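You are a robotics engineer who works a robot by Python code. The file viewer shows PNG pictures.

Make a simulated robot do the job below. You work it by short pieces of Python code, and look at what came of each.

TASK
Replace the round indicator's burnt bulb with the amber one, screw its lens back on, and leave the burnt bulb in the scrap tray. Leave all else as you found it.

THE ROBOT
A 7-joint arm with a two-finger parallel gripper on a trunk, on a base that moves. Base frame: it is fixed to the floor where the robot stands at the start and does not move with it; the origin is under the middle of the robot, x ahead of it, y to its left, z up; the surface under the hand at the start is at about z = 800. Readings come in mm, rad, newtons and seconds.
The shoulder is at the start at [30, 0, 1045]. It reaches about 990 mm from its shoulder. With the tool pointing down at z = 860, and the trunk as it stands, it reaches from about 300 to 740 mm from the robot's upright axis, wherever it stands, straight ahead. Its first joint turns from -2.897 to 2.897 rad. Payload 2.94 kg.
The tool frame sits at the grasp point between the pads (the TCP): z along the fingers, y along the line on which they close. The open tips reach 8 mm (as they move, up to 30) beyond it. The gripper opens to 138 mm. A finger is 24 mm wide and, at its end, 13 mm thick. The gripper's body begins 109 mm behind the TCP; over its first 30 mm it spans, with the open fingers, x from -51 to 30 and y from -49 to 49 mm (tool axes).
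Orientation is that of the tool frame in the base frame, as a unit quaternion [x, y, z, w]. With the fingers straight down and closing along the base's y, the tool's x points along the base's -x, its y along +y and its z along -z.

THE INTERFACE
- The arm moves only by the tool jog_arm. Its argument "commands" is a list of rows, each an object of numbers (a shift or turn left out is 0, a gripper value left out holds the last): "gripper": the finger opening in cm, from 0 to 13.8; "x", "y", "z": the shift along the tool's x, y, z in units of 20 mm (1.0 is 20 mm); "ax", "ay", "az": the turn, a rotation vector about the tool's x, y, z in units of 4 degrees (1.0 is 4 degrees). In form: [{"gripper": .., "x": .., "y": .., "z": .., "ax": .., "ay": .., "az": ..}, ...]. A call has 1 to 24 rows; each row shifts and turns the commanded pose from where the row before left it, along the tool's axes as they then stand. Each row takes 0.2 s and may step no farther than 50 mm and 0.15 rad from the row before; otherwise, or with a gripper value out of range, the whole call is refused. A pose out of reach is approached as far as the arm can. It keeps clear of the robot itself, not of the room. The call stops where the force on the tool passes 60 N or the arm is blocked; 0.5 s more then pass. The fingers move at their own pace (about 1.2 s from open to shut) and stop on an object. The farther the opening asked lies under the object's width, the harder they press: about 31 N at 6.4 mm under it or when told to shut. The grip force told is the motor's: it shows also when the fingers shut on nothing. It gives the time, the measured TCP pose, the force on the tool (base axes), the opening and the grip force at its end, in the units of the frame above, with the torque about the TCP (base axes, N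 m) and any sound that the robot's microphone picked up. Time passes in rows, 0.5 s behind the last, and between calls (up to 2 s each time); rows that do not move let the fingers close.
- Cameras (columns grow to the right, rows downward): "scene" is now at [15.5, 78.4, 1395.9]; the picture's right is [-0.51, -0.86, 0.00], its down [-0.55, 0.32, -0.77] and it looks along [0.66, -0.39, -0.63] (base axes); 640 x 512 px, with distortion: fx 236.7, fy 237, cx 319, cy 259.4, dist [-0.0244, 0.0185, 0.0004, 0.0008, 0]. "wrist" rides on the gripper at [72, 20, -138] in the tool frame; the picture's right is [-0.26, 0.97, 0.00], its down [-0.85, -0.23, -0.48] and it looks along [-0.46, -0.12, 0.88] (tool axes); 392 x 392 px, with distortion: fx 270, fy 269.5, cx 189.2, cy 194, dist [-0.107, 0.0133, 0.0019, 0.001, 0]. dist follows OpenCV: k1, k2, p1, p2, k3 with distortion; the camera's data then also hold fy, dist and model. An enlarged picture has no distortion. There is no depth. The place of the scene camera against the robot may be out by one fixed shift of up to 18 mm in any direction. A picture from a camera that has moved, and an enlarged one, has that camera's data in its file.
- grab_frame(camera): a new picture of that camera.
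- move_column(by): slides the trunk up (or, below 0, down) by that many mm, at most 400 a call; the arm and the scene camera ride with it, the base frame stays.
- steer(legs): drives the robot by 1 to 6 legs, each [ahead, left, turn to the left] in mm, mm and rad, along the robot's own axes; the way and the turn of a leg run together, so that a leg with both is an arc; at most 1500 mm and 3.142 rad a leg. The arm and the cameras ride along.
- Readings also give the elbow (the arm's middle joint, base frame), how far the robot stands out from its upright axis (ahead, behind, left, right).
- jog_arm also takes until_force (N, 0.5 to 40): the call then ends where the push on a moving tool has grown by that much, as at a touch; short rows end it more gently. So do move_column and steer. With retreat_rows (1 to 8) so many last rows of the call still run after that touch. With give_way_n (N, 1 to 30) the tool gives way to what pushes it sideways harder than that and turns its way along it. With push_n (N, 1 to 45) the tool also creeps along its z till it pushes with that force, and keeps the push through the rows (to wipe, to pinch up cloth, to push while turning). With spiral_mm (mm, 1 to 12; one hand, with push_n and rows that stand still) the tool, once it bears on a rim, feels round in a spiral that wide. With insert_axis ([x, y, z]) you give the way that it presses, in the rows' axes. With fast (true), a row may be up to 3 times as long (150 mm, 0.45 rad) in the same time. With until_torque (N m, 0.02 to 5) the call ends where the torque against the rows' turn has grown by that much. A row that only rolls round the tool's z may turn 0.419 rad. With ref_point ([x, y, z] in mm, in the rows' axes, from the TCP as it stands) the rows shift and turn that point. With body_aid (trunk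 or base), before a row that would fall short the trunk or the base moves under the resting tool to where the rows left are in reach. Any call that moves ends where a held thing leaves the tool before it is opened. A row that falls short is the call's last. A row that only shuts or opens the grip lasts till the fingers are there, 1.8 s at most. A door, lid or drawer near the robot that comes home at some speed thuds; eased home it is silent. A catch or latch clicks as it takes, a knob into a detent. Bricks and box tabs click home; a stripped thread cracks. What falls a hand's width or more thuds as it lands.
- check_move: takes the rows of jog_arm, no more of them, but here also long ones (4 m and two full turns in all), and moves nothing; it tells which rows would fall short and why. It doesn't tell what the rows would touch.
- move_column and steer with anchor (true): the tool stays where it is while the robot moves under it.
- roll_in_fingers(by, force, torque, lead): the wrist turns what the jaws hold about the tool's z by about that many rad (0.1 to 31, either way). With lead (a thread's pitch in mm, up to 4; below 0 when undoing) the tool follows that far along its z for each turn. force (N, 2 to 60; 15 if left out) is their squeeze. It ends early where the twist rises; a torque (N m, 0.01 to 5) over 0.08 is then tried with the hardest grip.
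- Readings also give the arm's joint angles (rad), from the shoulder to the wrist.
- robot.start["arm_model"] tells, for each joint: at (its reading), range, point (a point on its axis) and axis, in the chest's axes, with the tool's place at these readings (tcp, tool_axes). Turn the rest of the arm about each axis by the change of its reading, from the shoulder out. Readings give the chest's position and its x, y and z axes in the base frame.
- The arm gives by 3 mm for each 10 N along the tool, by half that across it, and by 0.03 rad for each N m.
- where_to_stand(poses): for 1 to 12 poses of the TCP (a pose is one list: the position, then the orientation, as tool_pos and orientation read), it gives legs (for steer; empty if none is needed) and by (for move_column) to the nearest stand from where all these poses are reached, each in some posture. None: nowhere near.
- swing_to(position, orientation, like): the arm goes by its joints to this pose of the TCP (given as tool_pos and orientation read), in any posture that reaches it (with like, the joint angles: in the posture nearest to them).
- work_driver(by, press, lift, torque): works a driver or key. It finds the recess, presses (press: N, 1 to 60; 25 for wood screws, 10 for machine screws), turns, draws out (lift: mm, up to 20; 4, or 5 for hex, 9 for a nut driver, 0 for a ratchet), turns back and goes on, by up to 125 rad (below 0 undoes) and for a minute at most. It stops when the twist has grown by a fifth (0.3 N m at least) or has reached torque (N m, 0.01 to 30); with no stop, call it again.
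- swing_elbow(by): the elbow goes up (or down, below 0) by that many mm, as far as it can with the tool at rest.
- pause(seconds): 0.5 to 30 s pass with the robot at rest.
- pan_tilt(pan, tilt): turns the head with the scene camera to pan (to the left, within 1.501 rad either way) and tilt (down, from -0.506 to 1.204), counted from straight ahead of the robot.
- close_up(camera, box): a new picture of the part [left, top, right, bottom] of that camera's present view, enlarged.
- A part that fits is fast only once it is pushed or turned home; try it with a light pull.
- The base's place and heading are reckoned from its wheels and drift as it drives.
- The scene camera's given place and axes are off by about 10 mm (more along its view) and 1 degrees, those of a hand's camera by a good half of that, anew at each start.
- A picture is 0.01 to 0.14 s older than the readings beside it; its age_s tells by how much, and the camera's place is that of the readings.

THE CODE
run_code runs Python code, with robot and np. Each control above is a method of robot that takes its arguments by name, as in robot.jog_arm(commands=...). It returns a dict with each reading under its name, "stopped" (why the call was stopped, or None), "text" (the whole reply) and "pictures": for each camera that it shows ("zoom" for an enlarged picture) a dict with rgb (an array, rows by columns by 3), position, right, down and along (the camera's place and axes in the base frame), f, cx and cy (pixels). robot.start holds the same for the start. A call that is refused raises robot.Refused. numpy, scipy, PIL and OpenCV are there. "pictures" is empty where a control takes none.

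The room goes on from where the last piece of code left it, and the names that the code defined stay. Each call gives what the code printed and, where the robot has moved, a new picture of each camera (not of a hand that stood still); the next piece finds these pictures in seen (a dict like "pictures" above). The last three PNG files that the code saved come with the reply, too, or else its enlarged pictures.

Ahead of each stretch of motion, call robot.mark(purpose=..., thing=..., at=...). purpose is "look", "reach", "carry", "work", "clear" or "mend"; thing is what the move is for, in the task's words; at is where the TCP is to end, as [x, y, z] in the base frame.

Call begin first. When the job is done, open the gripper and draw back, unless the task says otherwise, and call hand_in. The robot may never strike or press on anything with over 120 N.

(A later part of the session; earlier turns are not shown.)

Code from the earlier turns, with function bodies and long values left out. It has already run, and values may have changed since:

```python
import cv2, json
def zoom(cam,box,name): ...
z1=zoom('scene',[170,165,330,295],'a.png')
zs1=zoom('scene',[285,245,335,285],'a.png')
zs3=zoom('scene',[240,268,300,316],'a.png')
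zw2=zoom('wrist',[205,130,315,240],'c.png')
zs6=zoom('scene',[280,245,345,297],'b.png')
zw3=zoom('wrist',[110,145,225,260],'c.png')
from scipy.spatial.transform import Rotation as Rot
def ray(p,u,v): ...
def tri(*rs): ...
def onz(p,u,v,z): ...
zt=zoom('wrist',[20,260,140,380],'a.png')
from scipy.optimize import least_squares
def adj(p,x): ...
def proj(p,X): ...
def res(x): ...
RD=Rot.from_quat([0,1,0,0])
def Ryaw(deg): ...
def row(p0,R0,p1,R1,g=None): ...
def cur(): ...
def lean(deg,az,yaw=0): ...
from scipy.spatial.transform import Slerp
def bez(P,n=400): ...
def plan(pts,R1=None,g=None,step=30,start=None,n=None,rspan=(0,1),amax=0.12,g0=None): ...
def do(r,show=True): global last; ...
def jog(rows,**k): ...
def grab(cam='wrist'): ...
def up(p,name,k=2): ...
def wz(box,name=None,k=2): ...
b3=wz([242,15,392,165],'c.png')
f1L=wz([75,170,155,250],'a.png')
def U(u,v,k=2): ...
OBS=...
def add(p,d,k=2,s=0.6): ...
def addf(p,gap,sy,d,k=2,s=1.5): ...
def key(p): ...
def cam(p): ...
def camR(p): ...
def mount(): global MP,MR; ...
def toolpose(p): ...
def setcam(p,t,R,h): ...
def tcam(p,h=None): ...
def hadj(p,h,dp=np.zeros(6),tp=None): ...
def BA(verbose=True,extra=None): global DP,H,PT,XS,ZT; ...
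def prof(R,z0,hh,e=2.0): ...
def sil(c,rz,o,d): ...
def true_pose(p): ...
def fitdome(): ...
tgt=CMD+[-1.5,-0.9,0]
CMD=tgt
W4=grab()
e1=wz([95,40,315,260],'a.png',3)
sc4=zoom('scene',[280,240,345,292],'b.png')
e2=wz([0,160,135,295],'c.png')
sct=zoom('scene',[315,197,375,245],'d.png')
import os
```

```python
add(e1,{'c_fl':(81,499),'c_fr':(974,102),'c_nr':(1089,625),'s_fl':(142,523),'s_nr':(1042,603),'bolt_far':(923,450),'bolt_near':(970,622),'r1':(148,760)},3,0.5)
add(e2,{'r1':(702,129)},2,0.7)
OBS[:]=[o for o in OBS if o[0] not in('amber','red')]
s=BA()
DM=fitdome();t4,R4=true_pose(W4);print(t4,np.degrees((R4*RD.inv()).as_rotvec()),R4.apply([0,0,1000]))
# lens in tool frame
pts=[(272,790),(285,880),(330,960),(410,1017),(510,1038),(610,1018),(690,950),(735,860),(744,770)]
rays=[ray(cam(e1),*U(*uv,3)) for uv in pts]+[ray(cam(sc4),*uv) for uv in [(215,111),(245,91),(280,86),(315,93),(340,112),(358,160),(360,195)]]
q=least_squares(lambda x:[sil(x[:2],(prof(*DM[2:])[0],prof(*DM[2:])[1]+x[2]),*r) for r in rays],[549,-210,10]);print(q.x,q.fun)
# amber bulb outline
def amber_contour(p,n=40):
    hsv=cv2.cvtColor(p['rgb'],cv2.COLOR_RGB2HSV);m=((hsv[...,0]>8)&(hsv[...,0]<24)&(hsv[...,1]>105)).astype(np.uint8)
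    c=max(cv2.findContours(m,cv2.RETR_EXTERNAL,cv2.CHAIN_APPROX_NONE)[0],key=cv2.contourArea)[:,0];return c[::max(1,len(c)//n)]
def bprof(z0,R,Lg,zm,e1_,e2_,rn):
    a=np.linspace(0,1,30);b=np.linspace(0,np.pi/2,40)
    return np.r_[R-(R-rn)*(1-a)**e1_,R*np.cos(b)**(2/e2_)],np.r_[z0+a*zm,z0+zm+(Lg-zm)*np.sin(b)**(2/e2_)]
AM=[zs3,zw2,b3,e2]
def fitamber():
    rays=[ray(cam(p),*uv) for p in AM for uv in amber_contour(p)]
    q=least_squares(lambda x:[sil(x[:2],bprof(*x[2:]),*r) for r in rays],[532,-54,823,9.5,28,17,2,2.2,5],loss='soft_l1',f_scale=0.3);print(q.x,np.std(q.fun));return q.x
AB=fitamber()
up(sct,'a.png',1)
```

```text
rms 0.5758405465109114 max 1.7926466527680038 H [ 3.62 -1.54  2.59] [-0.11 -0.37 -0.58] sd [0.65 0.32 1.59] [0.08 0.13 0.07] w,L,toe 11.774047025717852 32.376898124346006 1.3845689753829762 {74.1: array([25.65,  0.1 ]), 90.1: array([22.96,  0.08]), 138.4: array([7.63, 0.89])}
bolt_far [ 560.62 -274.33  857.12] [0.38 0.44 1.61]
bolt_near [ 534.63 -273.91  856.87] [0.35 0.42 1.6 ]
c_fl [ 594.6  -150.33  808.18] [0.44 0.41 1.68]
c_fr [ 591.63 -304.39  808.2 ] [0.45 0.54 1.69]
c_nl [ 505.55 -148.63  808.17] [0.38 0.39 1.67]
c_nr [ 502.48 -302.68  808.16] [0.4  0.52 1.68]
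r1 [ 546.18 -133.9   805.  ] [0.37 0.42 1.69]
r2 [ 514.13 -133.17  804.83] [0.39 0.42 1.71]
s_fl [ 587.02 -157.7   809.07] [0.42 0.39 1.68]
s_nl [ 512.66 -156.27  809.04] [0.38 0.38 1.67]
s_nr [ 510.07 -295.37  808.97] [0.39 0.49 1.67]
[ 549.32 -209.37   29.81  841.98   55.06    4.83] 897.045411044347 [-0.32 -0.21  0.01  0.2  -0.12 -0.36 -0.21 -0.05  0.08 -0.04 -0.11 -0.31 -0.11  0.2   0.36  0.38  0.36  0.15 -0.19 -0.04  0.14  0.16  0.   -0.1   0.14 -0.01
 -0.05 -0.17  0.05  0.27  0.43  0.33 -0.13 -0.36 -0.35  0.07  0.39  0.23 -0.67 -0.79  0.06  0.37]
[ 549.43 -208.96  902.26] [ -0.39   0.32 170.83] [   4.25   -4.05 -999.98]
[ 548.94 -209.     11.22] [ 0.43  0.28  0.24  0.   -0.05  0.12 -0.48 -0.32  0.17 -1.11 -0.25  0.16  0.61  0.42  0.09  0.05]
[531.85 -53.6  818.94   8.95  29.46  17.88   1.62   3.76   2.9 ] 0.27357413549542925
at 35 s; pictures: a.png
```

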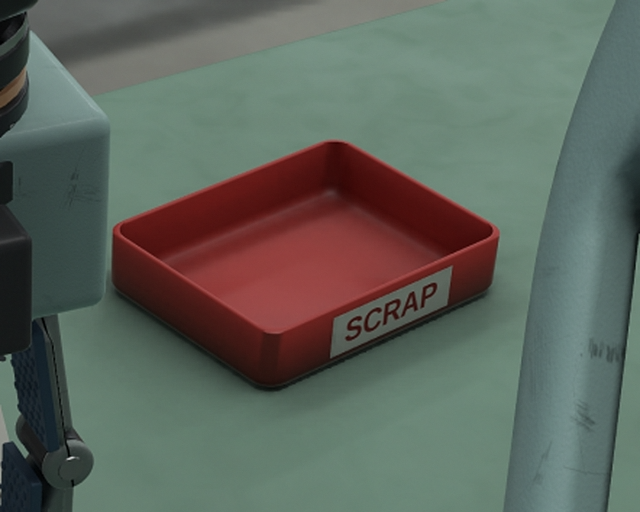

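```python
AX=np.array([549.15,-209.3])
print('table',[onz(cam(zs6),187,437,z) for z in (800,801,802)])
def path(P,Rs,p0,R0,g=None):
    rows=[];g=g if isinstance(g,(list,tuple)) else [g]*len(P)
    for p,R,gg in zip(P,Rs,g): rows.append(row(p0,R0,p,R,gg));p0,R0=p,R
    return rows
from scipy.interpolate import BSpline
def spl(pts,n=600):
    P=np.array(pts,float);k=min(2,len(P)-1);m=len(P)
    t=np.r_[np.zeros(k),np.linspace(0,1,m-k+1),np.ones(k)]
    return BSpline(t,P,k)(np.linspace(0,1,n))
def plan2(p0,R0,pts,R1,n,g=None,rspan=(0,1),show=False,gat=0.0):
    C=spl([p0]+list(pts));s=np.r_[0,np.cumsum(np.linalg.norm(np.diff(C,axis=0),axis=1))]
    t=np.linspace(0,1,n+1);u=0.35*t+0.65*(3*t*t-2*t**3)
    P=np.stack([np.interp(u*s[-1],s,C[:,i]) for i in range(3)],1)
    w=np.clip((t-rspan[0])/(rspan[1]-rspan[0]),0,1);w=0.6*w+0.4*(3*w*w-2*w**3)
    Rs=Slerp([0,1],Rot.concatenate([R0,R1]))(w)
    if show: print(np.c_[P,w])
    return path(P[1:],[Rs[i] for i in range(1,n+1)],P[0],Rs[0],[g if tt>=gat else None for tt in t[1:]])
p0=np.array([549.4,-209.0,902.2]);R0=Ryaw(170.83)
robot.mark(purpose='carry',thing="the round indicator's lens",at=[435,-205,834])
rows=plan2(p0,R0,[[549.4,-209,925],[549.4,-209,950],[435,-205,950],[435,-205,880],[435,-205,843]],Ryaw(70),17,rspan=(0.1,0.98),show=True)
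print(robot.check_move(commands=rows)['text'])
r=jog(rows);CMD=np.array([435,-205,843.]);RC=Ryaw(70)
r=jog([dict(z=0.1)]*8,until_force=3)
```

```text
table [array([ 506.32, -149.13,  800.  ]), array([ 505.48, -148.74,  801.  ]), array([ 504.65, -148.35,  802.  ])]
[[ 549.4  -209.    902.2     0.  ]
 [ 549.4  -209.    908.82    0.  ]
 [ 549.4  -209.    918.34    0.01]
 [ 549.4  -209.    930.39    0.06]
 [ 545.61 -208.87  943.1     0.12]
 [ 530.48 -208.34  947.74    0.18]
 [ 513.3  -207.74  949.47    0.25]
 [ 495.06 -207.1   949.99    0.33]
 [ 476.25 -206.44  949.2     0.41]
 [ 457.7  -205.79  945.21    0.49]
 [ 441.99 -205.24  935.19    0.57]
 [ 435.16 -205.01  918.59    0.64]
 [ 435.   -205.    901.31    0.72]
 [ 435.   -205.    885.38    0.79]
 [ 435.   -205.    871.19    0.86]
 [ 435.   -205.    859.14    0.92]
 [ 435.   -205.    849.62    0.97]
 [ 435.   -205.    843.      1.  ]]
every row is in reach
t: 39.2
tool_pos: [434.3, -205.2, 842.2]
orientation: [-0.573, 0.819, -0.002, 0.0]
contact_force: [0.8, 0.6, 0.0]
wrist_torque: [0.06, -0.01, 0.0]
finger_gap: 58.9
grasp_force: 30.6
joint angles: [0.759, 0.492, 0.354, 1.943, -0.248, 0.747, -1.482]
elbow: [180.2, -127.6, 1348.4]
joints allow a turn about the tool's z of: [5.585, -2.269]
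robot x, y, heading: [1.5, 1.6, 0.0]
chest position: [-0.8, -1.3, 1046.6]
t: 40.9
tool_pos: [434.3, -204.8, 834.7]
orientation: [-0.575, 0.818, -0.002, 0.0]
contact_force: [0.5, 0.1, 0.8]
wrist_torque: [0.0, 0.02, 0.0]
finger_gap: 58.9
grasp_force: 30.8
joint angles: [0.754, 0.506, 0.349, 1.946, -0.257, 0.728, -1.477]
elbow: [185.3, -130.1, 1343.8]
joints allow a turn about the tool's z of: [5.585, -2.269]
robot x, y, heading: [1.5, 1.6, 0.0]
chest position: [-0.8, -1.3, 1046.5]
stopped in row 6: the force on the tool changed by as much as was asked; the commanded pose now lies on the row's line, as far along as the tool got
at 41 s; pictures: scene, wrist
```

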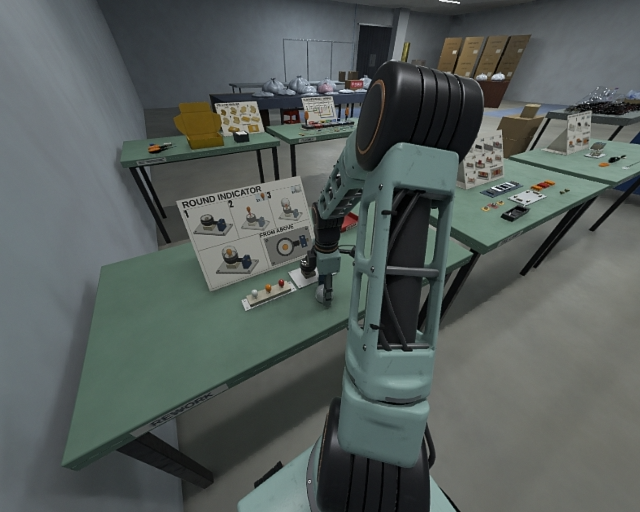

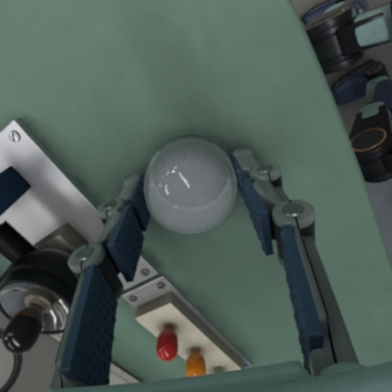

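```python
W5=grab();g1=wz([0,255,105,360],'a.png');g2=wz([120,280,232,392],'b.png');sc5=zoom('scene',[285,245,335,285],'c.png');g3=wz([130,115,250,235]);g4=wz([0,100,100,200])
LENS_T=toolpose(W5)[0];print(LENS_T)
```

```text
[ 434.4  -204.6   834.98]
at 41 s; pictures: a.png, b.png, c.png
```

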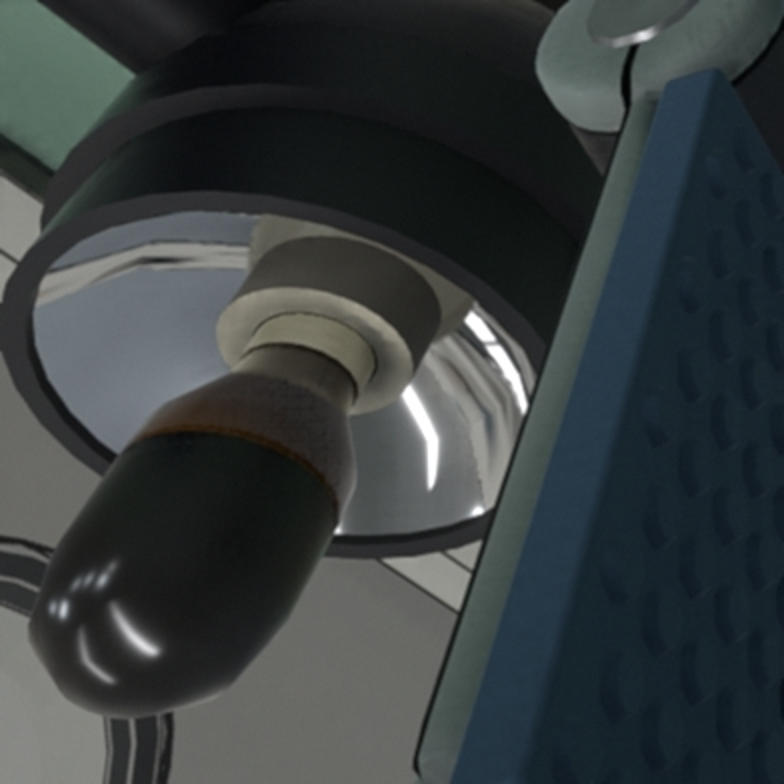

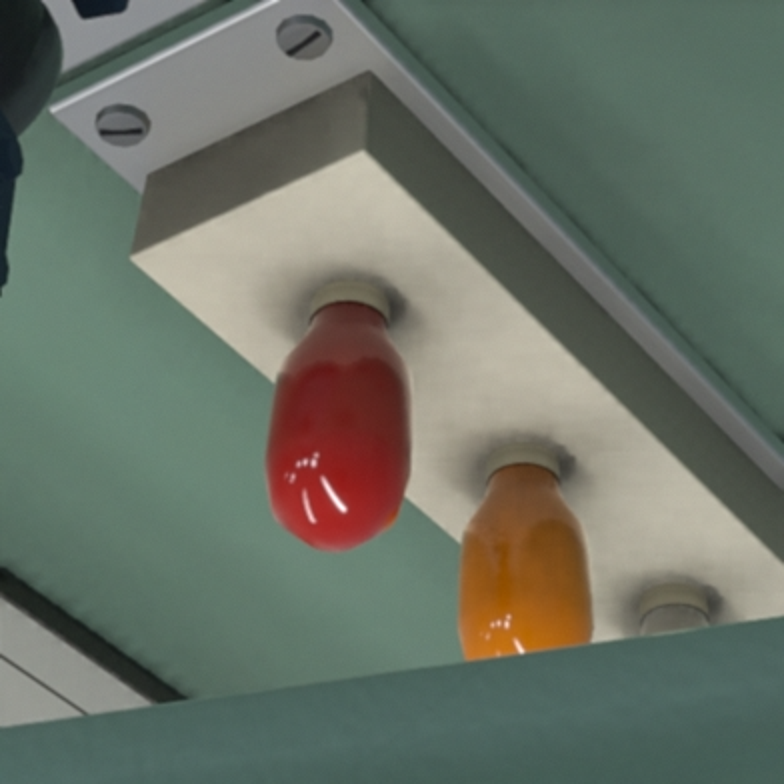

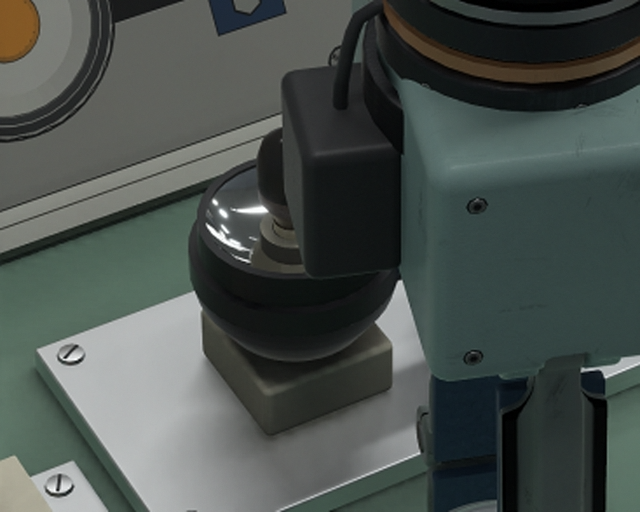

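```python
add(g2,{'r1':(123,125),'r2':(304,37)},2,0.7)
print(proj(cam(g4),PT['s_nr']),proj(cam(g4),PT['c_nr']));up(g4,'a.png')
def circ(obs,x0,fixc=None):
    rs=[ray(cam(p),*U(*uv,k)) for p,l,k in obs for uv in l]
    def f(x):
        r=[np.hypot(*((o+d*(x[2]-o[2])/d[2])[:2]-x[:2]))-x[3] for o,d in rs]
        if fixc is not None:r+=list((x[:2]-fixc)*0.1)
        return r
    q=least_squares(f,x0);return q.x,round(np.std(q.fun),2)
sock_o=[(g1,[(217,330),(228,302),(255,290),(300,288),(350,303),(390,330),(412,362),(405,395),(370,412),(225,358)],2)]
sock_i=[(g1,[(250,337),(265,318),(300,313),(340,323),(370,348),(376,370)],2)]
rim_o=[(g1,[(0,320),(20,255),(70,215),(150,195),(250,195),(350,218),(450,268),(520,330),(20,390),(70,450),(350,557),(420,554),(470,538)],2)]
print('socket outer',circ(sock_o,[*AX,860,9],AX));print('socket inner',circ(sock_i,[*AX,860,6],AX));print('rim',circ(rim_o,[*AX,865,27],AX))
bb=[(g1,[(232,372),(170,402),(130,443),(85,505),(45,570),(28,630),(55,685),(100,712),(150,716),(228,688),(285,620),(325,545),(355,485),(350,415)],2),(sc5,[(280,127),(265,138),(258,160),(258,185),(264,205)],1)]
rays=[ray(cam(p),*U(*uv,k)) for p,l,k in bb for uv in l]
q=least_squares(lambda x:[sil(x[:2],bprof(x[2],*AB[3:]),*r) for r in rays]+list((x[:2]-AX)*1),[*AX,858]);print(q.x,q.x[2]+AB[4],q.fun)
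print('rack hole',circ([(g2,[(484,470),(492,452),(520,443),(548,450),(561,467)],2)],[531.8,-53.6,820,6],np.array([531.8,-53.6])))
print('rack corner',tri(ray(cam(g2),*U(365,150)),ray(cam(zs3),546,211),ray(cam(b3),*U(130,352))))
```

```text
[ 64.98 149.14] [60.47 88.79]
socket outer (array([ 548.76, -209.09,  862.82,    9.03]), np.float64(0.2))
socket inner (array([ 549.05, -209.07,  862.79,    5.83]), np.float64(0.05))
rim (array([ 548.47, -209.68,  867.13,   25.28]), np.float64(0.29))
[ 548.92 -209.06  863.45] 892.9064207528883 [ 0.16  0.74  0.5   0.27  0.18  0.16  0.25  0.49  0.27  0.13  0.18  0.28  0.87  0.37 -0.24 -0.39 -0.22  0.21  0.62 -0.23  0.24]
rack hole (array([531.68, -53.54, 819.36,   5.85]), np.float64(0.07))
rack corner (array([ 510.19, -122.85,  818.67]), [0.14, 0.13, 0.23])
at 41 s; pictures: a.png
```

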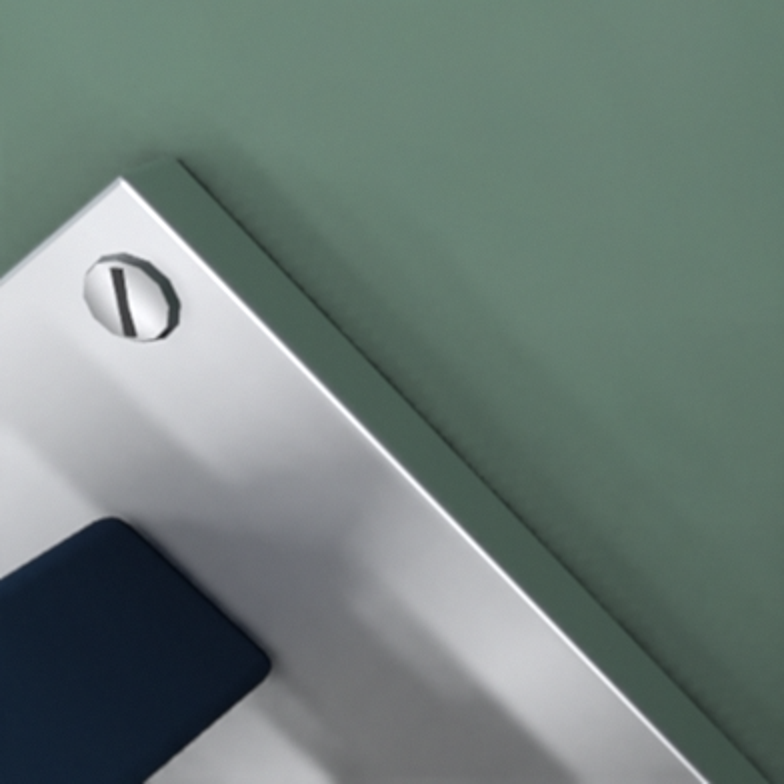

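```python
add(g4,{'s_nr':(128,299),'c_nr':(120,176)},2,0.7)
AX=np.array([549.0,-209.15])
robot.mark(purpose='clear',thing="the round indicator's lens",at=[434.5,-204.7,880])
r=jog([dict(gripper=7.2)])
p0=np.array([434.6,-204.8,835.0]);R0=Ryaw(70)
rows=plan2(p0,R0,[[434.6,-204.8,880],[434.6,-204.8,945],[*AX,945],[*AX,925],[*AX,902]],RD,15,g=34,gat=0.45,rspan=(0.2,0.9),show=True)
robot.mark(purpose='reach',thing="the burnt bulb",at=[549,-209.1,902])
r=jog(rows);CMD=np.array([*AX,902]);RC=RD
W6=grab();h1=wz([130,115,250,235],'a.png');sc6=zoom('scene',[285,240,335,280],'b.png');h2=wz([55,60,295,300],'c.png',3);print(toolpose(W6)[0])
```

```text
t: 41.5
tool_pos: [434.2, -204.8, 834.6]
orientation: [-0.575, 0.818, -0.002, 0.0]
contact_force: [0.2, -0.5, -0.5]
mean force: [0.05, 0.01, 0.24]
wrist_torque: [-0.03, 0.01, -0.02]
finger_gap: 71.8
grasp_force: 0.0
joint angles: [0.754, 0.506, 0.349, 1.946, -0.257, 0.728, -1.477]
elbow: [185.3, -130.1, 1343.8]
joints allow a turn about the tool's z of: [5.585, -2.269]
robot x, y, heading: [1.5, 1.6, 0.0]
chest position: [-0.8, -1.3, 1046.6]
[[ 434.6  -204.8   835.      0.  ]
 [ 434.6  -204.8   842.73    0.  ]
 [ 434.6  -204.8   854.14    0.  ]
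 [ 434.6  -204.8   868.66    0.  ]
 [ 434.6  -204.8   885.73    0.07]
 [ 434.6  -204.8   904.77    0.15]
 [ 437.19 -204.9   924.85    0.25]
 [ 452.69 -205.49  938.77    0.36]
 [ 473.54 -206.28  944.      0.47]
 [ 494.79 -207.09  944.99    0.59]
 [ 515.22 -207.87  944.46    0.7 ]
 [ 534.15 -208.59  942.59    0.8 ]
 [ 548.94 -209.15  935.66    0.89]
 [ 549.   -209.15  921.14    0.97]
 [ 549.   -209.15  909.73    1.  ]
 [ 549.   -209.15  902.      1.  ]]
t: 45.0
tool_pos: [548.3, -209.4, 902.7]
orientation: [-0.002, 1.0, -0.006, 0.003]
contact_force: [-0.1, 1.0, 0.0]
wrist_torque: [-0.01, -0.01, -0.02]
finger_gap: 34.1
grasp_force: 0.0
joint angles: [0.471, 0.62, 0.133, 1.475, -0.098, 1.042, -0.318]
elbow: [242.2, -104.7, 1320.1]
joints allow a turn about the tool's z of: [4.014, -3.316]
robot x, y, heading: [1.5, 1.6, 0.0]
chest position: [-0.9, -1.3, 1046.6]
[ 548.23 -209.37  902.54]
at 45 s; pictures: scene, wrist, a.png, b.png, c.png
```

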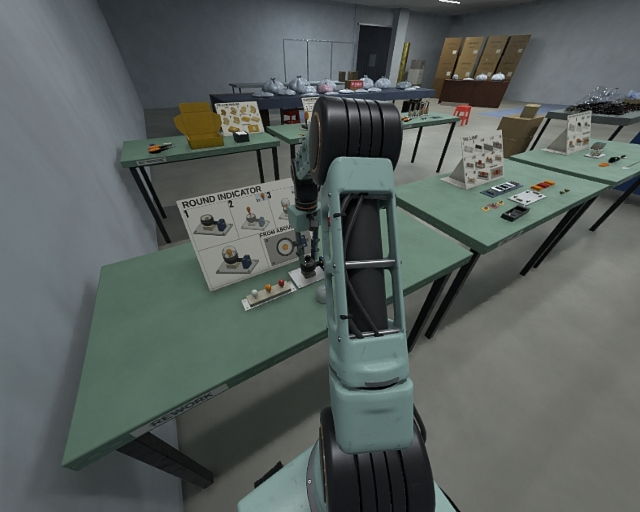

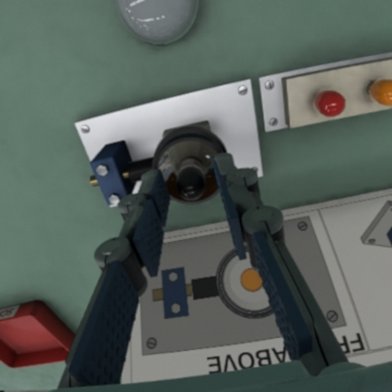

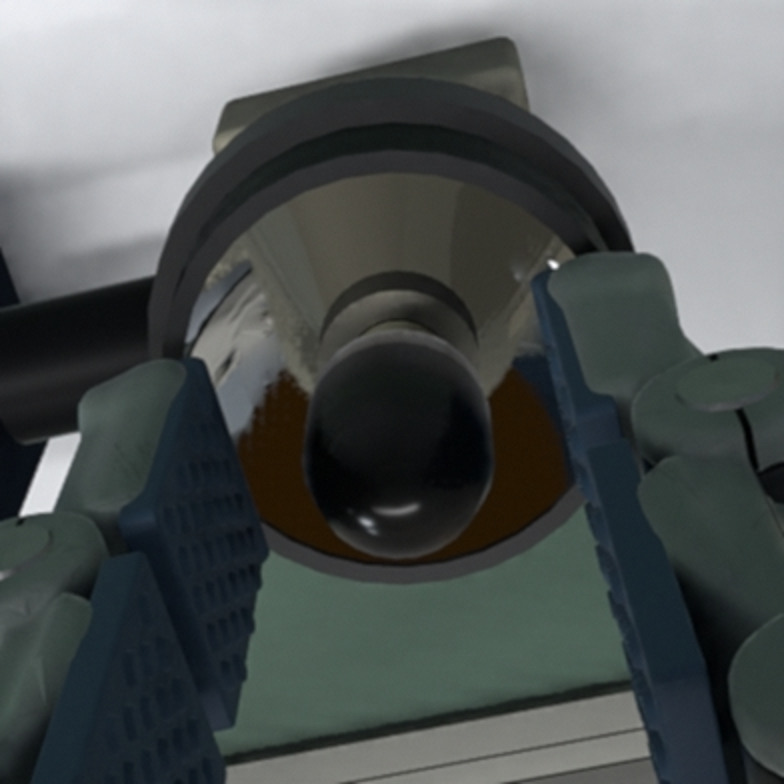

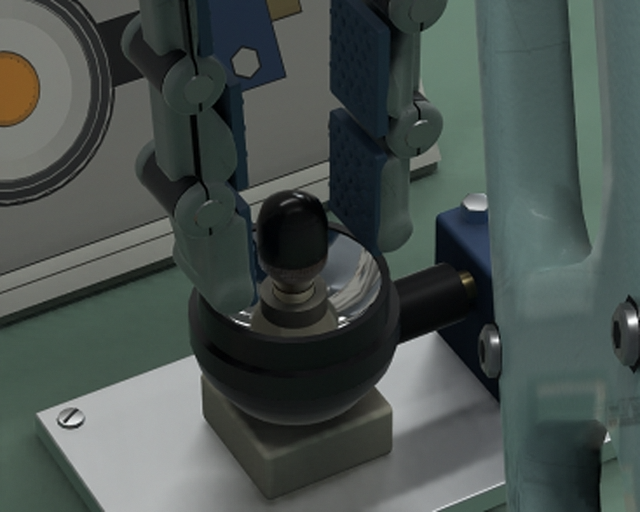

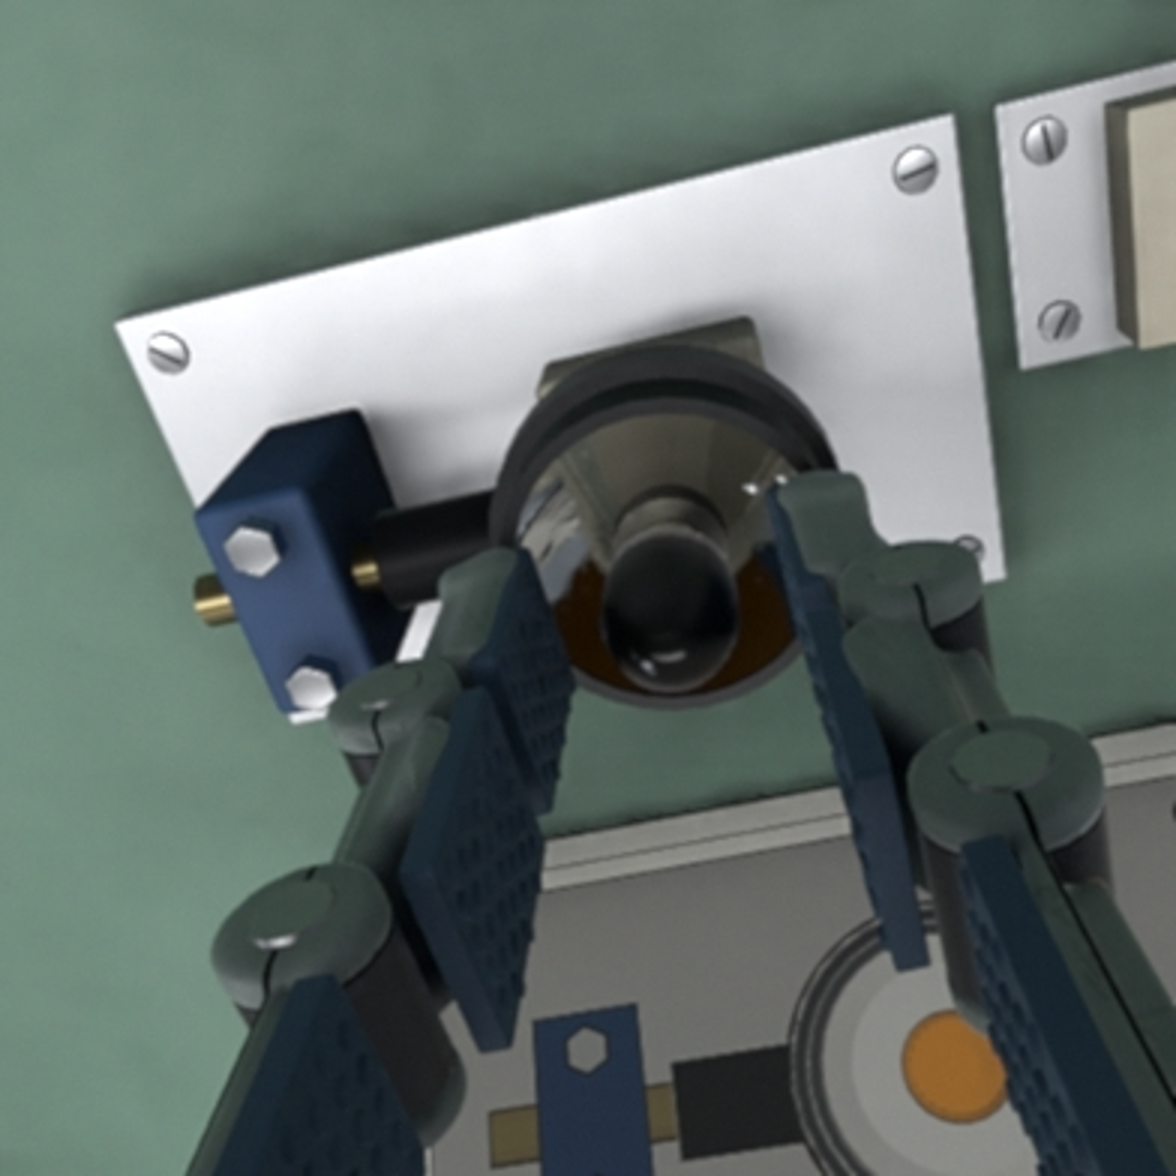

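```python
add(h2,{'s_nl':(915,169),'s_nr':(168,353),'bolt_near':(252,551),'bolt_far':(311,688),'r2':(1045,139),'r1':(1059,321),'c_nr':(114,323),'c_nl':(953,113),'c_fl':(1005,577)},3,0.5)
addf(h1,34.1,-1,{(1,0):(202,359),(-1,0):(269,553),(-1,1):(235,728)},2,1)
addf(h1,34.1,1,{(1,0):(531,276)},2,1)
s=BA()
t6,R6=true_pose(W6);print(t6,np.degrees((R6*RD.inv()).as_rotvec()),'pad centre',t6+R6.apply([0,0,20]))
sock_o.append((h1,[(320,345),(335,315),(365,296),(400,289),(435,297),(462,318),(476,345)],2))
rim_o.append((h1,[(200,280),(250,208),(320,165),(400,150),(480,165),(550,210),(290,556),(350,577),(410,583),(480,572),(540,545)],2))
print('socket outer',circ(sock_o,[*AX,860,9]));print('rim',circ(rim_o,[*AX,865,27]))
bb=[bb[0],(h1,[(304,460),(315,510),(350,546),(402,559),(450,545),(482,505),(494,455),(485,395),(312,400)],2),(sc6,[(257,225),(263,203),(277,192),(292,189),(310,194),(323,208),(327,228),(327,255),(258,255)],1)]
rays=[ray(cam(p),*U(*uv,k)) for p,l,k in bb for uv in l]
q=least_squares(lambda x:[sil(x[:2],bprof(x[2],x[3],*AB[4:]),*r) for r in rays],[*AX,858,9]);print(q.x,q.x[2]+AB[4],q.fun);BB=q.x
AB2=fitamber();print('rack hole',circ([(g2,[(484,470),(492,452),(520,443),(548,450),(561,467)],2)],[531.8,-53.6,820,6],AB2[:2]))
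h3=wz([100,0,220,120],'a.png')
```

```text
rms 0.5547081343209407 max 1.910435620530696 H [ 3.33 -1.61  3.01] [-0.12 -0.33 -0.56] sd [0.53 0.3  1.53] [0.08 0.11 0.07] w,L,toe 11.75075310772889 32.30342832713033 1.352924044220959 {34.1: array([27.91,  0.14]), 74.1: array([25.57, -0.01]), 90.1: array([22.88, -0.05]), 138.4: array([7.59, 0.67])}
bolt_far [ 560.38 -274.34  856.74] [0.33 0.36 1.55]
bolt_near [ 534.47 -273.9   856.54] [0.3  0.34 1.54]
c_fl [ 594.36 -150.45  807.79] [0.4  0.35 1.58]
c_fr [ 591.4  -304.39  807.8 ] [0.41 0.43 1.58]
c_nl [ 505.4  -148.72  807.77] [0.32 0.32 1.57]
c_nr [ 502.34 -302.7   807.74] [0.32 0.39 1.57]
r1 [ 545.97 -134.    804.63] [0.33 0.34 1.59]
r2 [ 513.97 -133.29  804.59] [0.33 0.34 1.59]
s_fl [ 586.78 -157.8   808.76] [0.38 0.34 1.58]
s_nl [ 512.48 -156.37  808.75] [0.32 0.31 1.57]
s_nr [ 509.95 -295.31  808.69] [0.32 0.37 1.57]
[ 548.82 -209.15  903.08] [-0.67 -0.4   0.22] pad centre [ 548.95 -209.39  883.09]
socket outer (array([ 548.69, -209.05,  862.18,    9.01]), np.float64(0.17))
rim (array([ 549.47, -208.94,  865.66,   25.48]), np.float64(0.43))
[ 548.57 -209.04  862.77    9.68] 892.2303328271762 [-0.01  0.47  0.18 -0.02 -0.1  -0.04  0.15  0.41  0.14 -0.15 -0.19 -0.13  0.51  0.1  -0.32 -0.05  0.12  0.25  0.3  -0.08 -0.02  0.23 -0.15 -0.49 -0.41 -0.23
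 -0.05 -0.13 -0.13 -0.09  0.49  0.04]
[531.69 -53.79 818.55   8.94  29.37  17.95   1.62   3.88   2.87] 0.27394630383987023
rack hole (array([531.66, -53.79, 818.74,   5.84]), np.float64(0.07))
at 45 s; pictures: a.png
```

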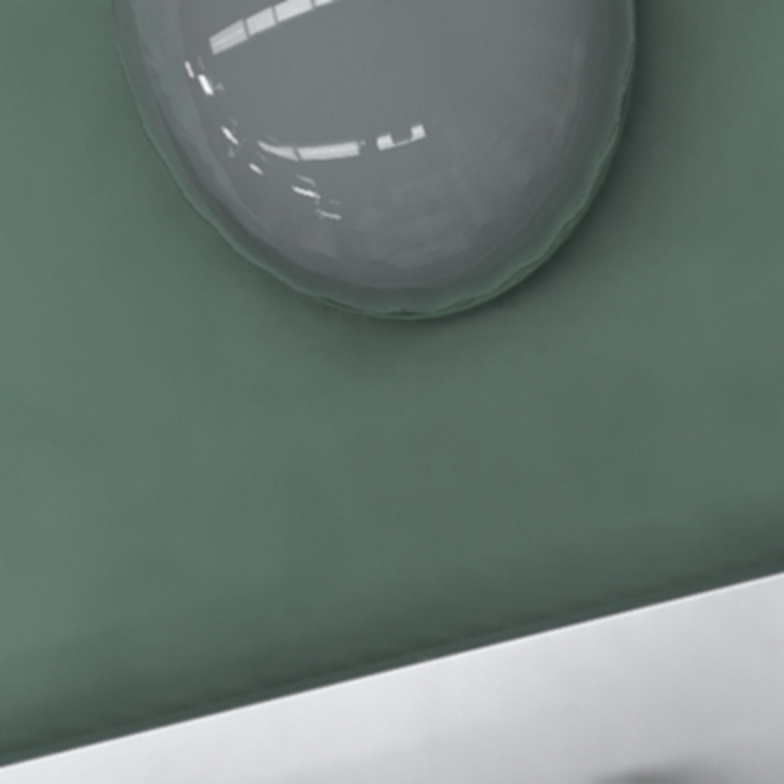

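```python
AX=np.array([548.75,-209.1])
Rcmd=Rot.from_rotvec(np.radians([-0.55,-0.33,0.2]))*RD
robot.mark(purpose='reach',thing="the burnt bulb",at=[548.8,-209.1,901.5])
r=jog([row([548.7,-209.2,902.8],Rcmd,[*AX,901.3],RD,24),dict(gripper=1.55),dict()])
W7=grab();i1=wz([150,135,230,215],'a.png');sc7=zoom('scene',[285,240,335,280],'b.png');print(toolpose(W7)[0])
robot.mark(purpose='work',thing="the burnt bulb",at=[548.8,-209.1,907])
r=jog([dict(z=-0.04)]*7,until_force=8)
sc8=zoom('scene',[285,240,335,280],'c.png')
```

```text
t: 46.3
tool_pos: [549.3, -209.6, 901.7]
orientation: [0.001, 1.0, 0.004, 0.0]
contact_force: [-0.4, -1.2, 0.1]
mean force: [-0.6, -1.18, -0.16]
wrist_torque: [0.0, 0.0, 0.03]
finger_gap: 19.2
grasp_force: 14.0
joint angles: [0.48, 0.632, 0.138, 1.461, -0.084, 1.058, -0.323]
elbow: [243.4, -106.1, 1319.8]
joints allow a turn about the tool's z of: [4.014, -3.316]
robot x, y, heading: [1.5, 1.6, 0.0]
chest position: [-0.8, -1.4, 1046.6]
[ 548.89 -209.8   901.31]
t: 48.1
tool_pos: [548.6, -208.9, 906.7]
orientation: [0.001, 1.0, 0.003, 0.001]
contact_force: [0.2, -0.8, 0.4]
wrist_torque: [-0.01, -0.03, 0.01]
finger_gap: 19.2
grasp_force: 13.8
joint angles: [0.48, 0.623, 0.138, 1.457, -0.084, 1.066, -0.323]
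elbow: [244.8, -104.0, 1317.0]
joints allow a turn about the tool's z of: [4.014, -3.316]
robot x, y, heading: [1.5, 1.6, 0.0]
chest position: [-0.8, -1.3, 1046.6]
heard: pop
at 48 s; pictures: scene, wrist, a.png, b.png, c.png
```

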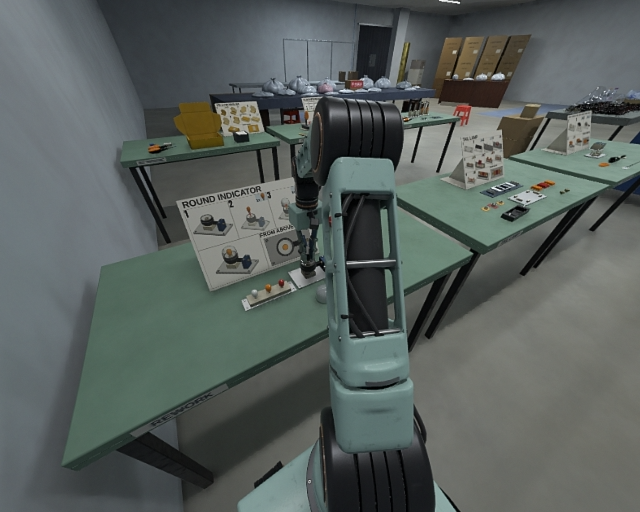

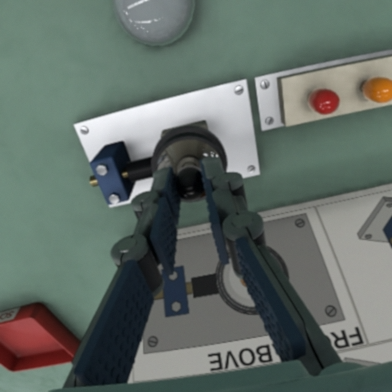

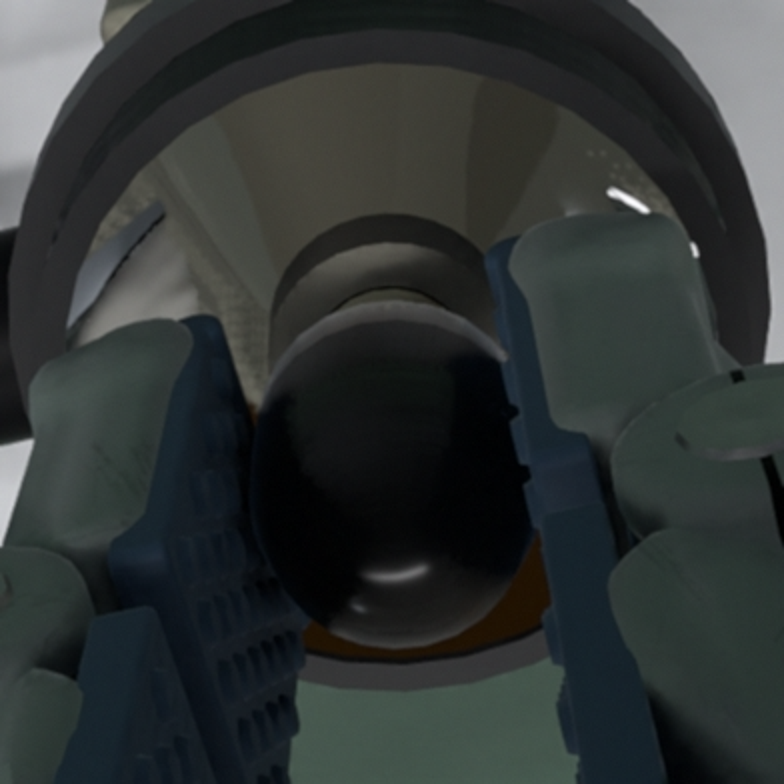

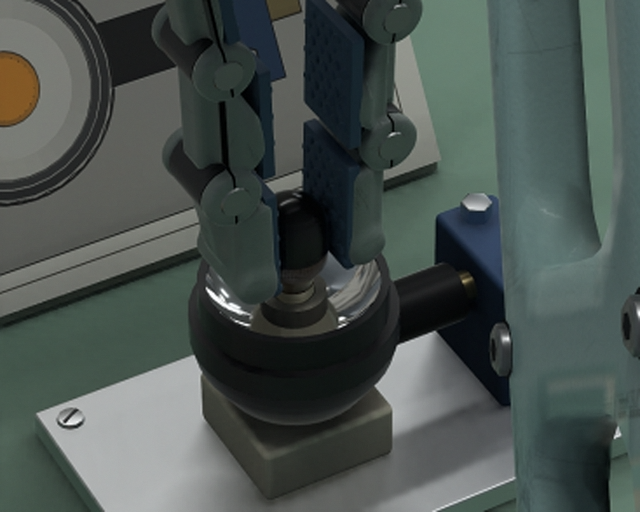

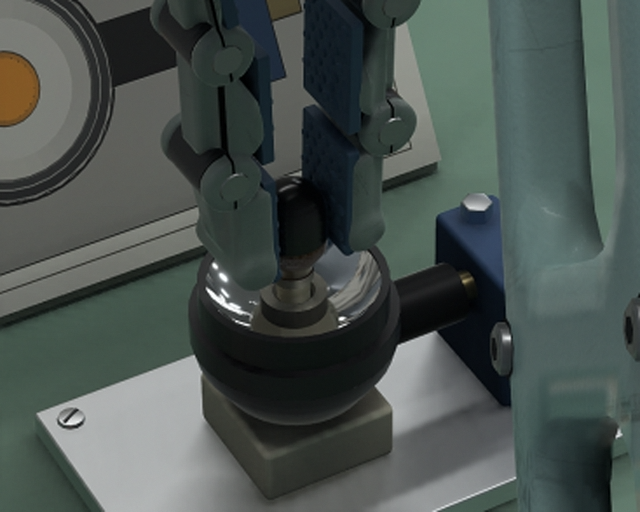

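```python
c=cam(sct);b=onz(c,272,389,800.5);print('near-left foot',b)
for z in (826,830,834): print(z,[onz(c,*uv,z) for uv in [(272,334),(113,229),(335,140),(499,230)]])
print('far-left top',tri(ray(c,113,229),ray(cam(zt),289,201)),'near-left',tri(ray(c,272,332),ray(cam(zt),219,110)))
# board plane
A=tri(ray(cam(zs6),387,75),ray(cam(zw3),104,357),ray(cam(f1L),*U(586,412)));print('board low right',A)
cz=cam(z1);Bl=onz(cz,164,497,A[0][2]);print('low left',Bl)
e=(Bl-A[0]);e/=np.linalg.norm(e);o,d=ray(cz,28,141);t=((Bl-o)@e)/(d@e);Tl=o+t*d;print('top left',Tl,'top right',Tl-(Bl-A[0]))
p0=np.array([*AX,907]);
for t in (25,30,35):
  for pos in ([735,-500,850],[745,-510,850]):
    print(t,pos,robot.check_move(commands=[row(p0,RD,pos,lean(t,-35,-20))])['text'])
```

```text
near-left foot [ 709.71 -465.77  800.5 ]
826 [array([ 712.84, -465.85,  826.  ]), array([ 817.76, -454.69,  826.  ]), array([ 833.37, -587.31,  826.  ]), array([ 730.73, -601.13,  826.  ])]
830 [array([ 707.89, -462.  ,  830.  ]), array([ 812.07, -450.91,  830.  ]), array([ 827.57, -582.61,  830.  ]), array([ 725.65, -596.33,  830.  ])]
834 [array([ 702.94, -458.14,  834.  ]), array([ 806.38, -447.14,  834.  ]), array([ 821.77, -577.9 ,  834.  ]), array([ 720.57, -591.52,  834.  ])]
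far-left top (array([ 835.52, -466.07,  813.68]), [0.33, 0.33]) near-left (array([ 695.98, -451.45,  840.47]), [1.07, 1.07])
board low right (array([ 638.63, -310.93,  801.89]), [0.28, 0.27, 0.54])
low left [648.88 110.51 801.89]
top left [ 798.98  106.86 1063.96] top right [ 788.74 -314.58 1063.96]
25 [735, -500, 850] would fall short: row 1 (row 1: the arm is stretched; short by 63.0 mm and 0.105 rad; no clear posture reaches the last pose from here; it does with the base 71.0 mm ahead and -71.0 to the left; it does with the tool turned by [-0.192, -0.489, 0.052] rad about the base axes; with body_aid the robot looks for a place from which the rows are in reach)
25 [745, -510, 850] would fall short: row 1 (row 1: the arm is stretched; short by 84.0 mm and 0.122 rad; no clear posture reaches the last pose from here; it does with the base 200.0 mm ahead and 0.0 to the left; it does with the tool turned by [-0.192, -0.489, 0.052] rad about the base axes; with body_aid the robot looks for a place from which the rows are in reach)
30 [735, -500, 850] would fall short: row 1 (row 1: the arm is stretched; short by 28.0 mm and 0.052 rad; no clear posture reaches the last pose from here; it does with the base 100.0 mm ahead and 0.0 to the left; it does with the tool turned by [-0.192, -0.489, 0.07] rad about the base axes; with body_aid the robot looks for a place from which the rows are in reach)
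30 [745, -510, 850] would fall short: row 1 (row 1: the arm is stretched; short by 52.0 mm and 0.087 rad; no clear posture reaches the last pose from here; it does with the base 71.0 mm ahead and -71.0 to the left; it does with the tool turned by [-0.192, -0.489, 0.07] rad about the base axes; with body_aid the robot looks for a place from which the rows are in reach)
35 [735, -500, 850] every row is in reach
35 [745, -510, 850] would fall short: row 1 (row 1: the arm is stretched; short by 15.0 mm and 0.017 rad; no clear posture reaches the last pose from here; it does with the base 100.0 mm ahead and 0.0 to the left; it does with the tool turned by [-0.192, -0.471, 0.07] rad about the base axes; with body_aid the robot looks for a place from which the rows are in reach)
at 48 s; pictures: scene, wrist
```

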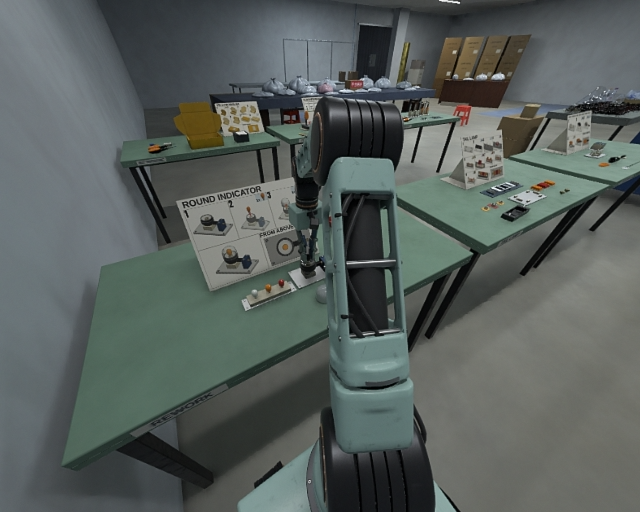

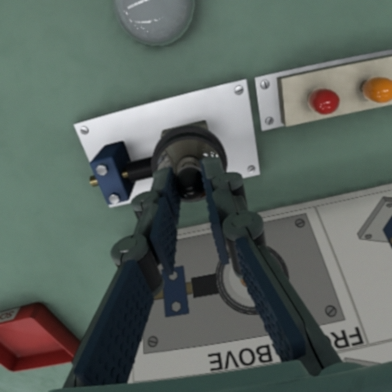

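```python
RT=lean(43,-35,-25);PTRAY=np.array([738,-503,862.])
p0=np.array([*AX,906.9])
rows=plan2(p0,RD,[[*AX,925],[*AX,950],[555,-290,952],[590,-420,945],[720,-492,905],PTRAY],RT,18,rspan=(0.2,0.85),show=True)
ck=robot.check_move(commands=rows)['text'];print(ck)
if 'every row' in ck:
    robot.mark(purpose='carry',thing="the burnt bulb",at=[738,-503,845])
    r=jog(rows)
    W8=grab();up(W8,'a.png',3);sc9=zoom('scene',[315,197,375,245],'b.png');sc10=zoom('scene',[288,245,330,279],'c.png')
```

```text
[[ 548.75 -209.1   906.9     0.  ]
 [ 548.75 -209.1   917.96    0.  ]
 [ 548.75 -209.1   933.72    0.  ]
 [ 549.61 -220.26  947.46    0.  ]
 [ 551.39 -243.27  950.76    0.02]
 [ 554.07 -269.43  951.22    0.09]
 [ 558.89 -297.66  950.84    0.17]
 [ 565.44 -327.34  949.83    0.26]
 [ 573.3  -357.88  948.34    0.35]
 [ 585.19 -387.57  945.46    0.45]
 [ 602.85 -413.93  940.6     0.56]
 [ 624.8  -435.64  934.17    0.66]
 [ 648.97 -452.53  926.85    0.75]
 [ 672.92 -465.95  918.69    0.84]
 [ 694.09 -477.77  908.55    0.92]
 [ 711.58 -487.64  896.63    0.98]
 [ 724.67 -495.13  883.76    1.  ]
 [ 733.25 -500.15  871.56    1.  ]
 [ 738.   -503.    862.      1.  ]]
every row is in reach
t: 52.2
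tool_pos: [737.8, -503.3, 858.2]
orientation: [0.202, 0.909, -0.141, 0.337]
contact_force: [0.1, -0.3, -0.6]
wrist_torque: [0.0, -0.01, 0.02]
finger_gap: 19.2
grasp_force: 13.8
joint angles: [0.614, 1.168, -0.017, 0.78, 0.038, 0.445, -0.206]
elbow: [310.1, -199.3, 1155.3]
joints allow a turn about the tool's z of: [3.665, -3.316]
robot x, y, heading: [1.5, 1.6, 0.0]
chest position: [-0.9, -1.3, 1046.6]
at 52 s; pictures: scene, wrist, a.png, b.png, c.png
```

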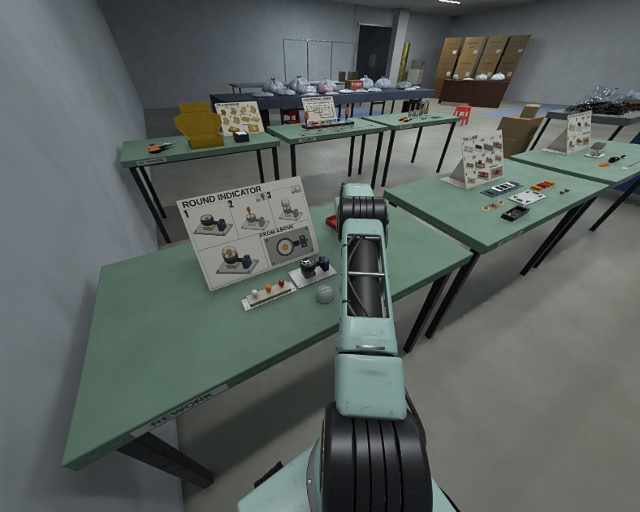

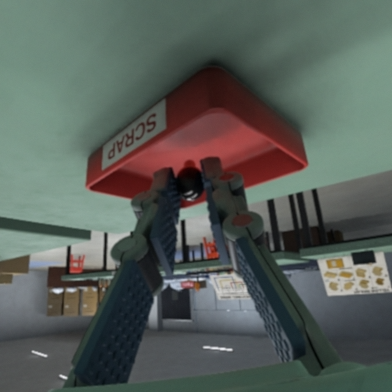

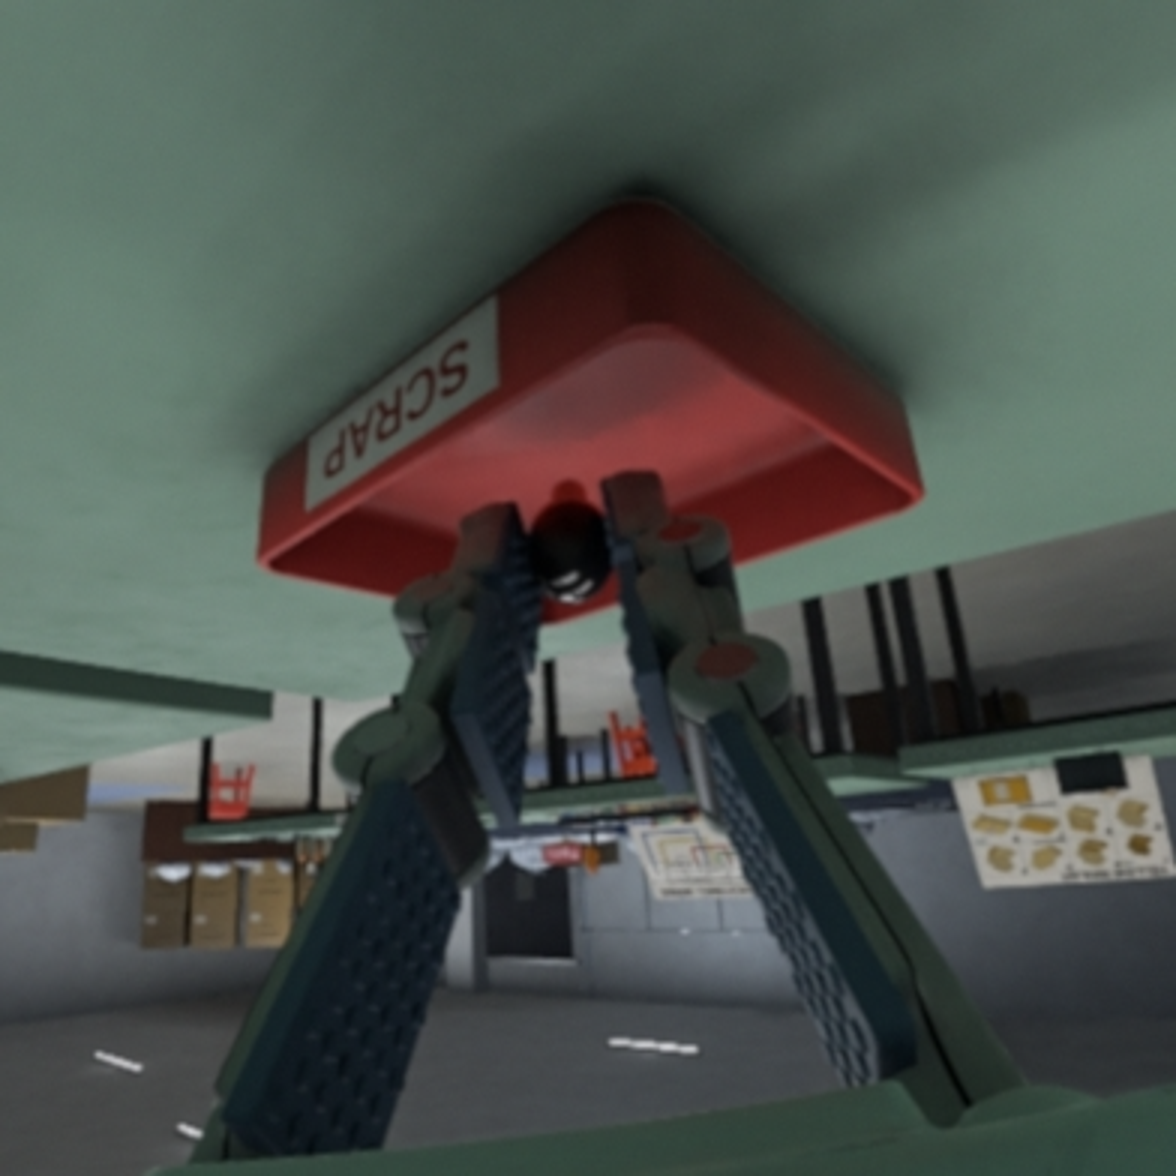

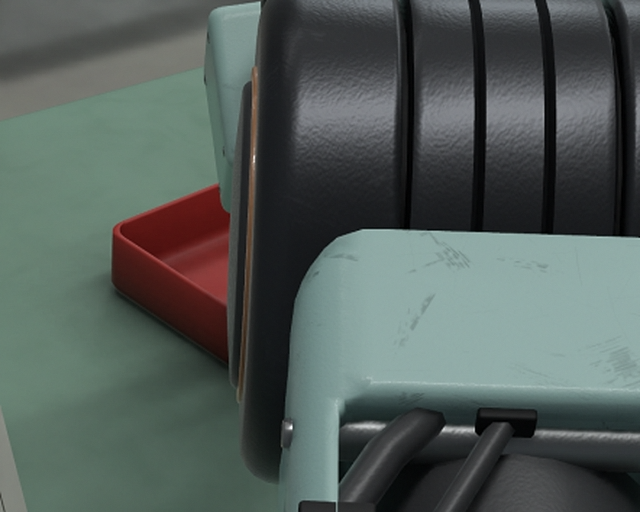

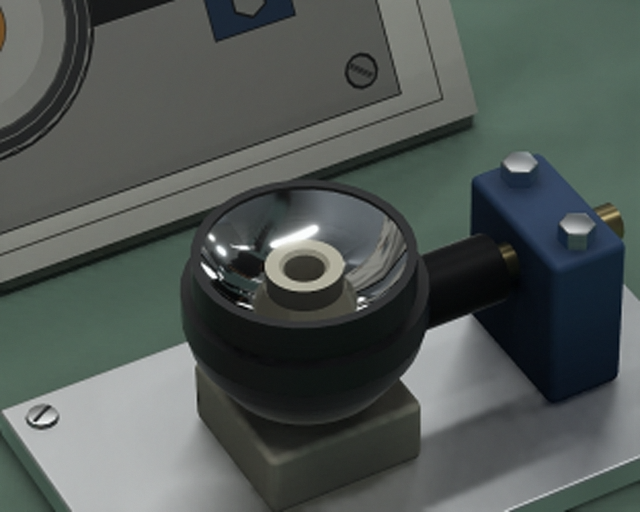

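```python
c8=cam(W8)
for a,b in [((272,334),(652,322)),((113,229),(924,495)),((499,230),(256,565))]: print(tri(ray(cam(sct),*a),ray(c8,*U(*b,3))))
j1=wz([155,145,225,215],'a.png')
t8,R8=toolpose(W8);print(t8,c8['position'])
o,d=ray(tcam(W8),*U(568,478,3));e=o+d*(4-o[0])/d[0];print('base end in tool',e,t8+R8.apply(e))
scL=zoom('scene',[305,278,345,310],'b.png')
```

```text
(array([ 712.87, -465.8 ,  826.12]), [0.11, 0.11])
(array([ 813.48, -451.6 ,  828.38]), [0.65, 0.65])
(array([ 723.72, -595.03,  830.55]), [0.76, 0.76])
[ 737.44 -503.31  858.32] [ 618.07 -413.38  905.08]
base end in tool [ 4.    0.28 54.33] [ 765.   -523.23  815.76]
at 52 s; pictures: a.png, b.png
```

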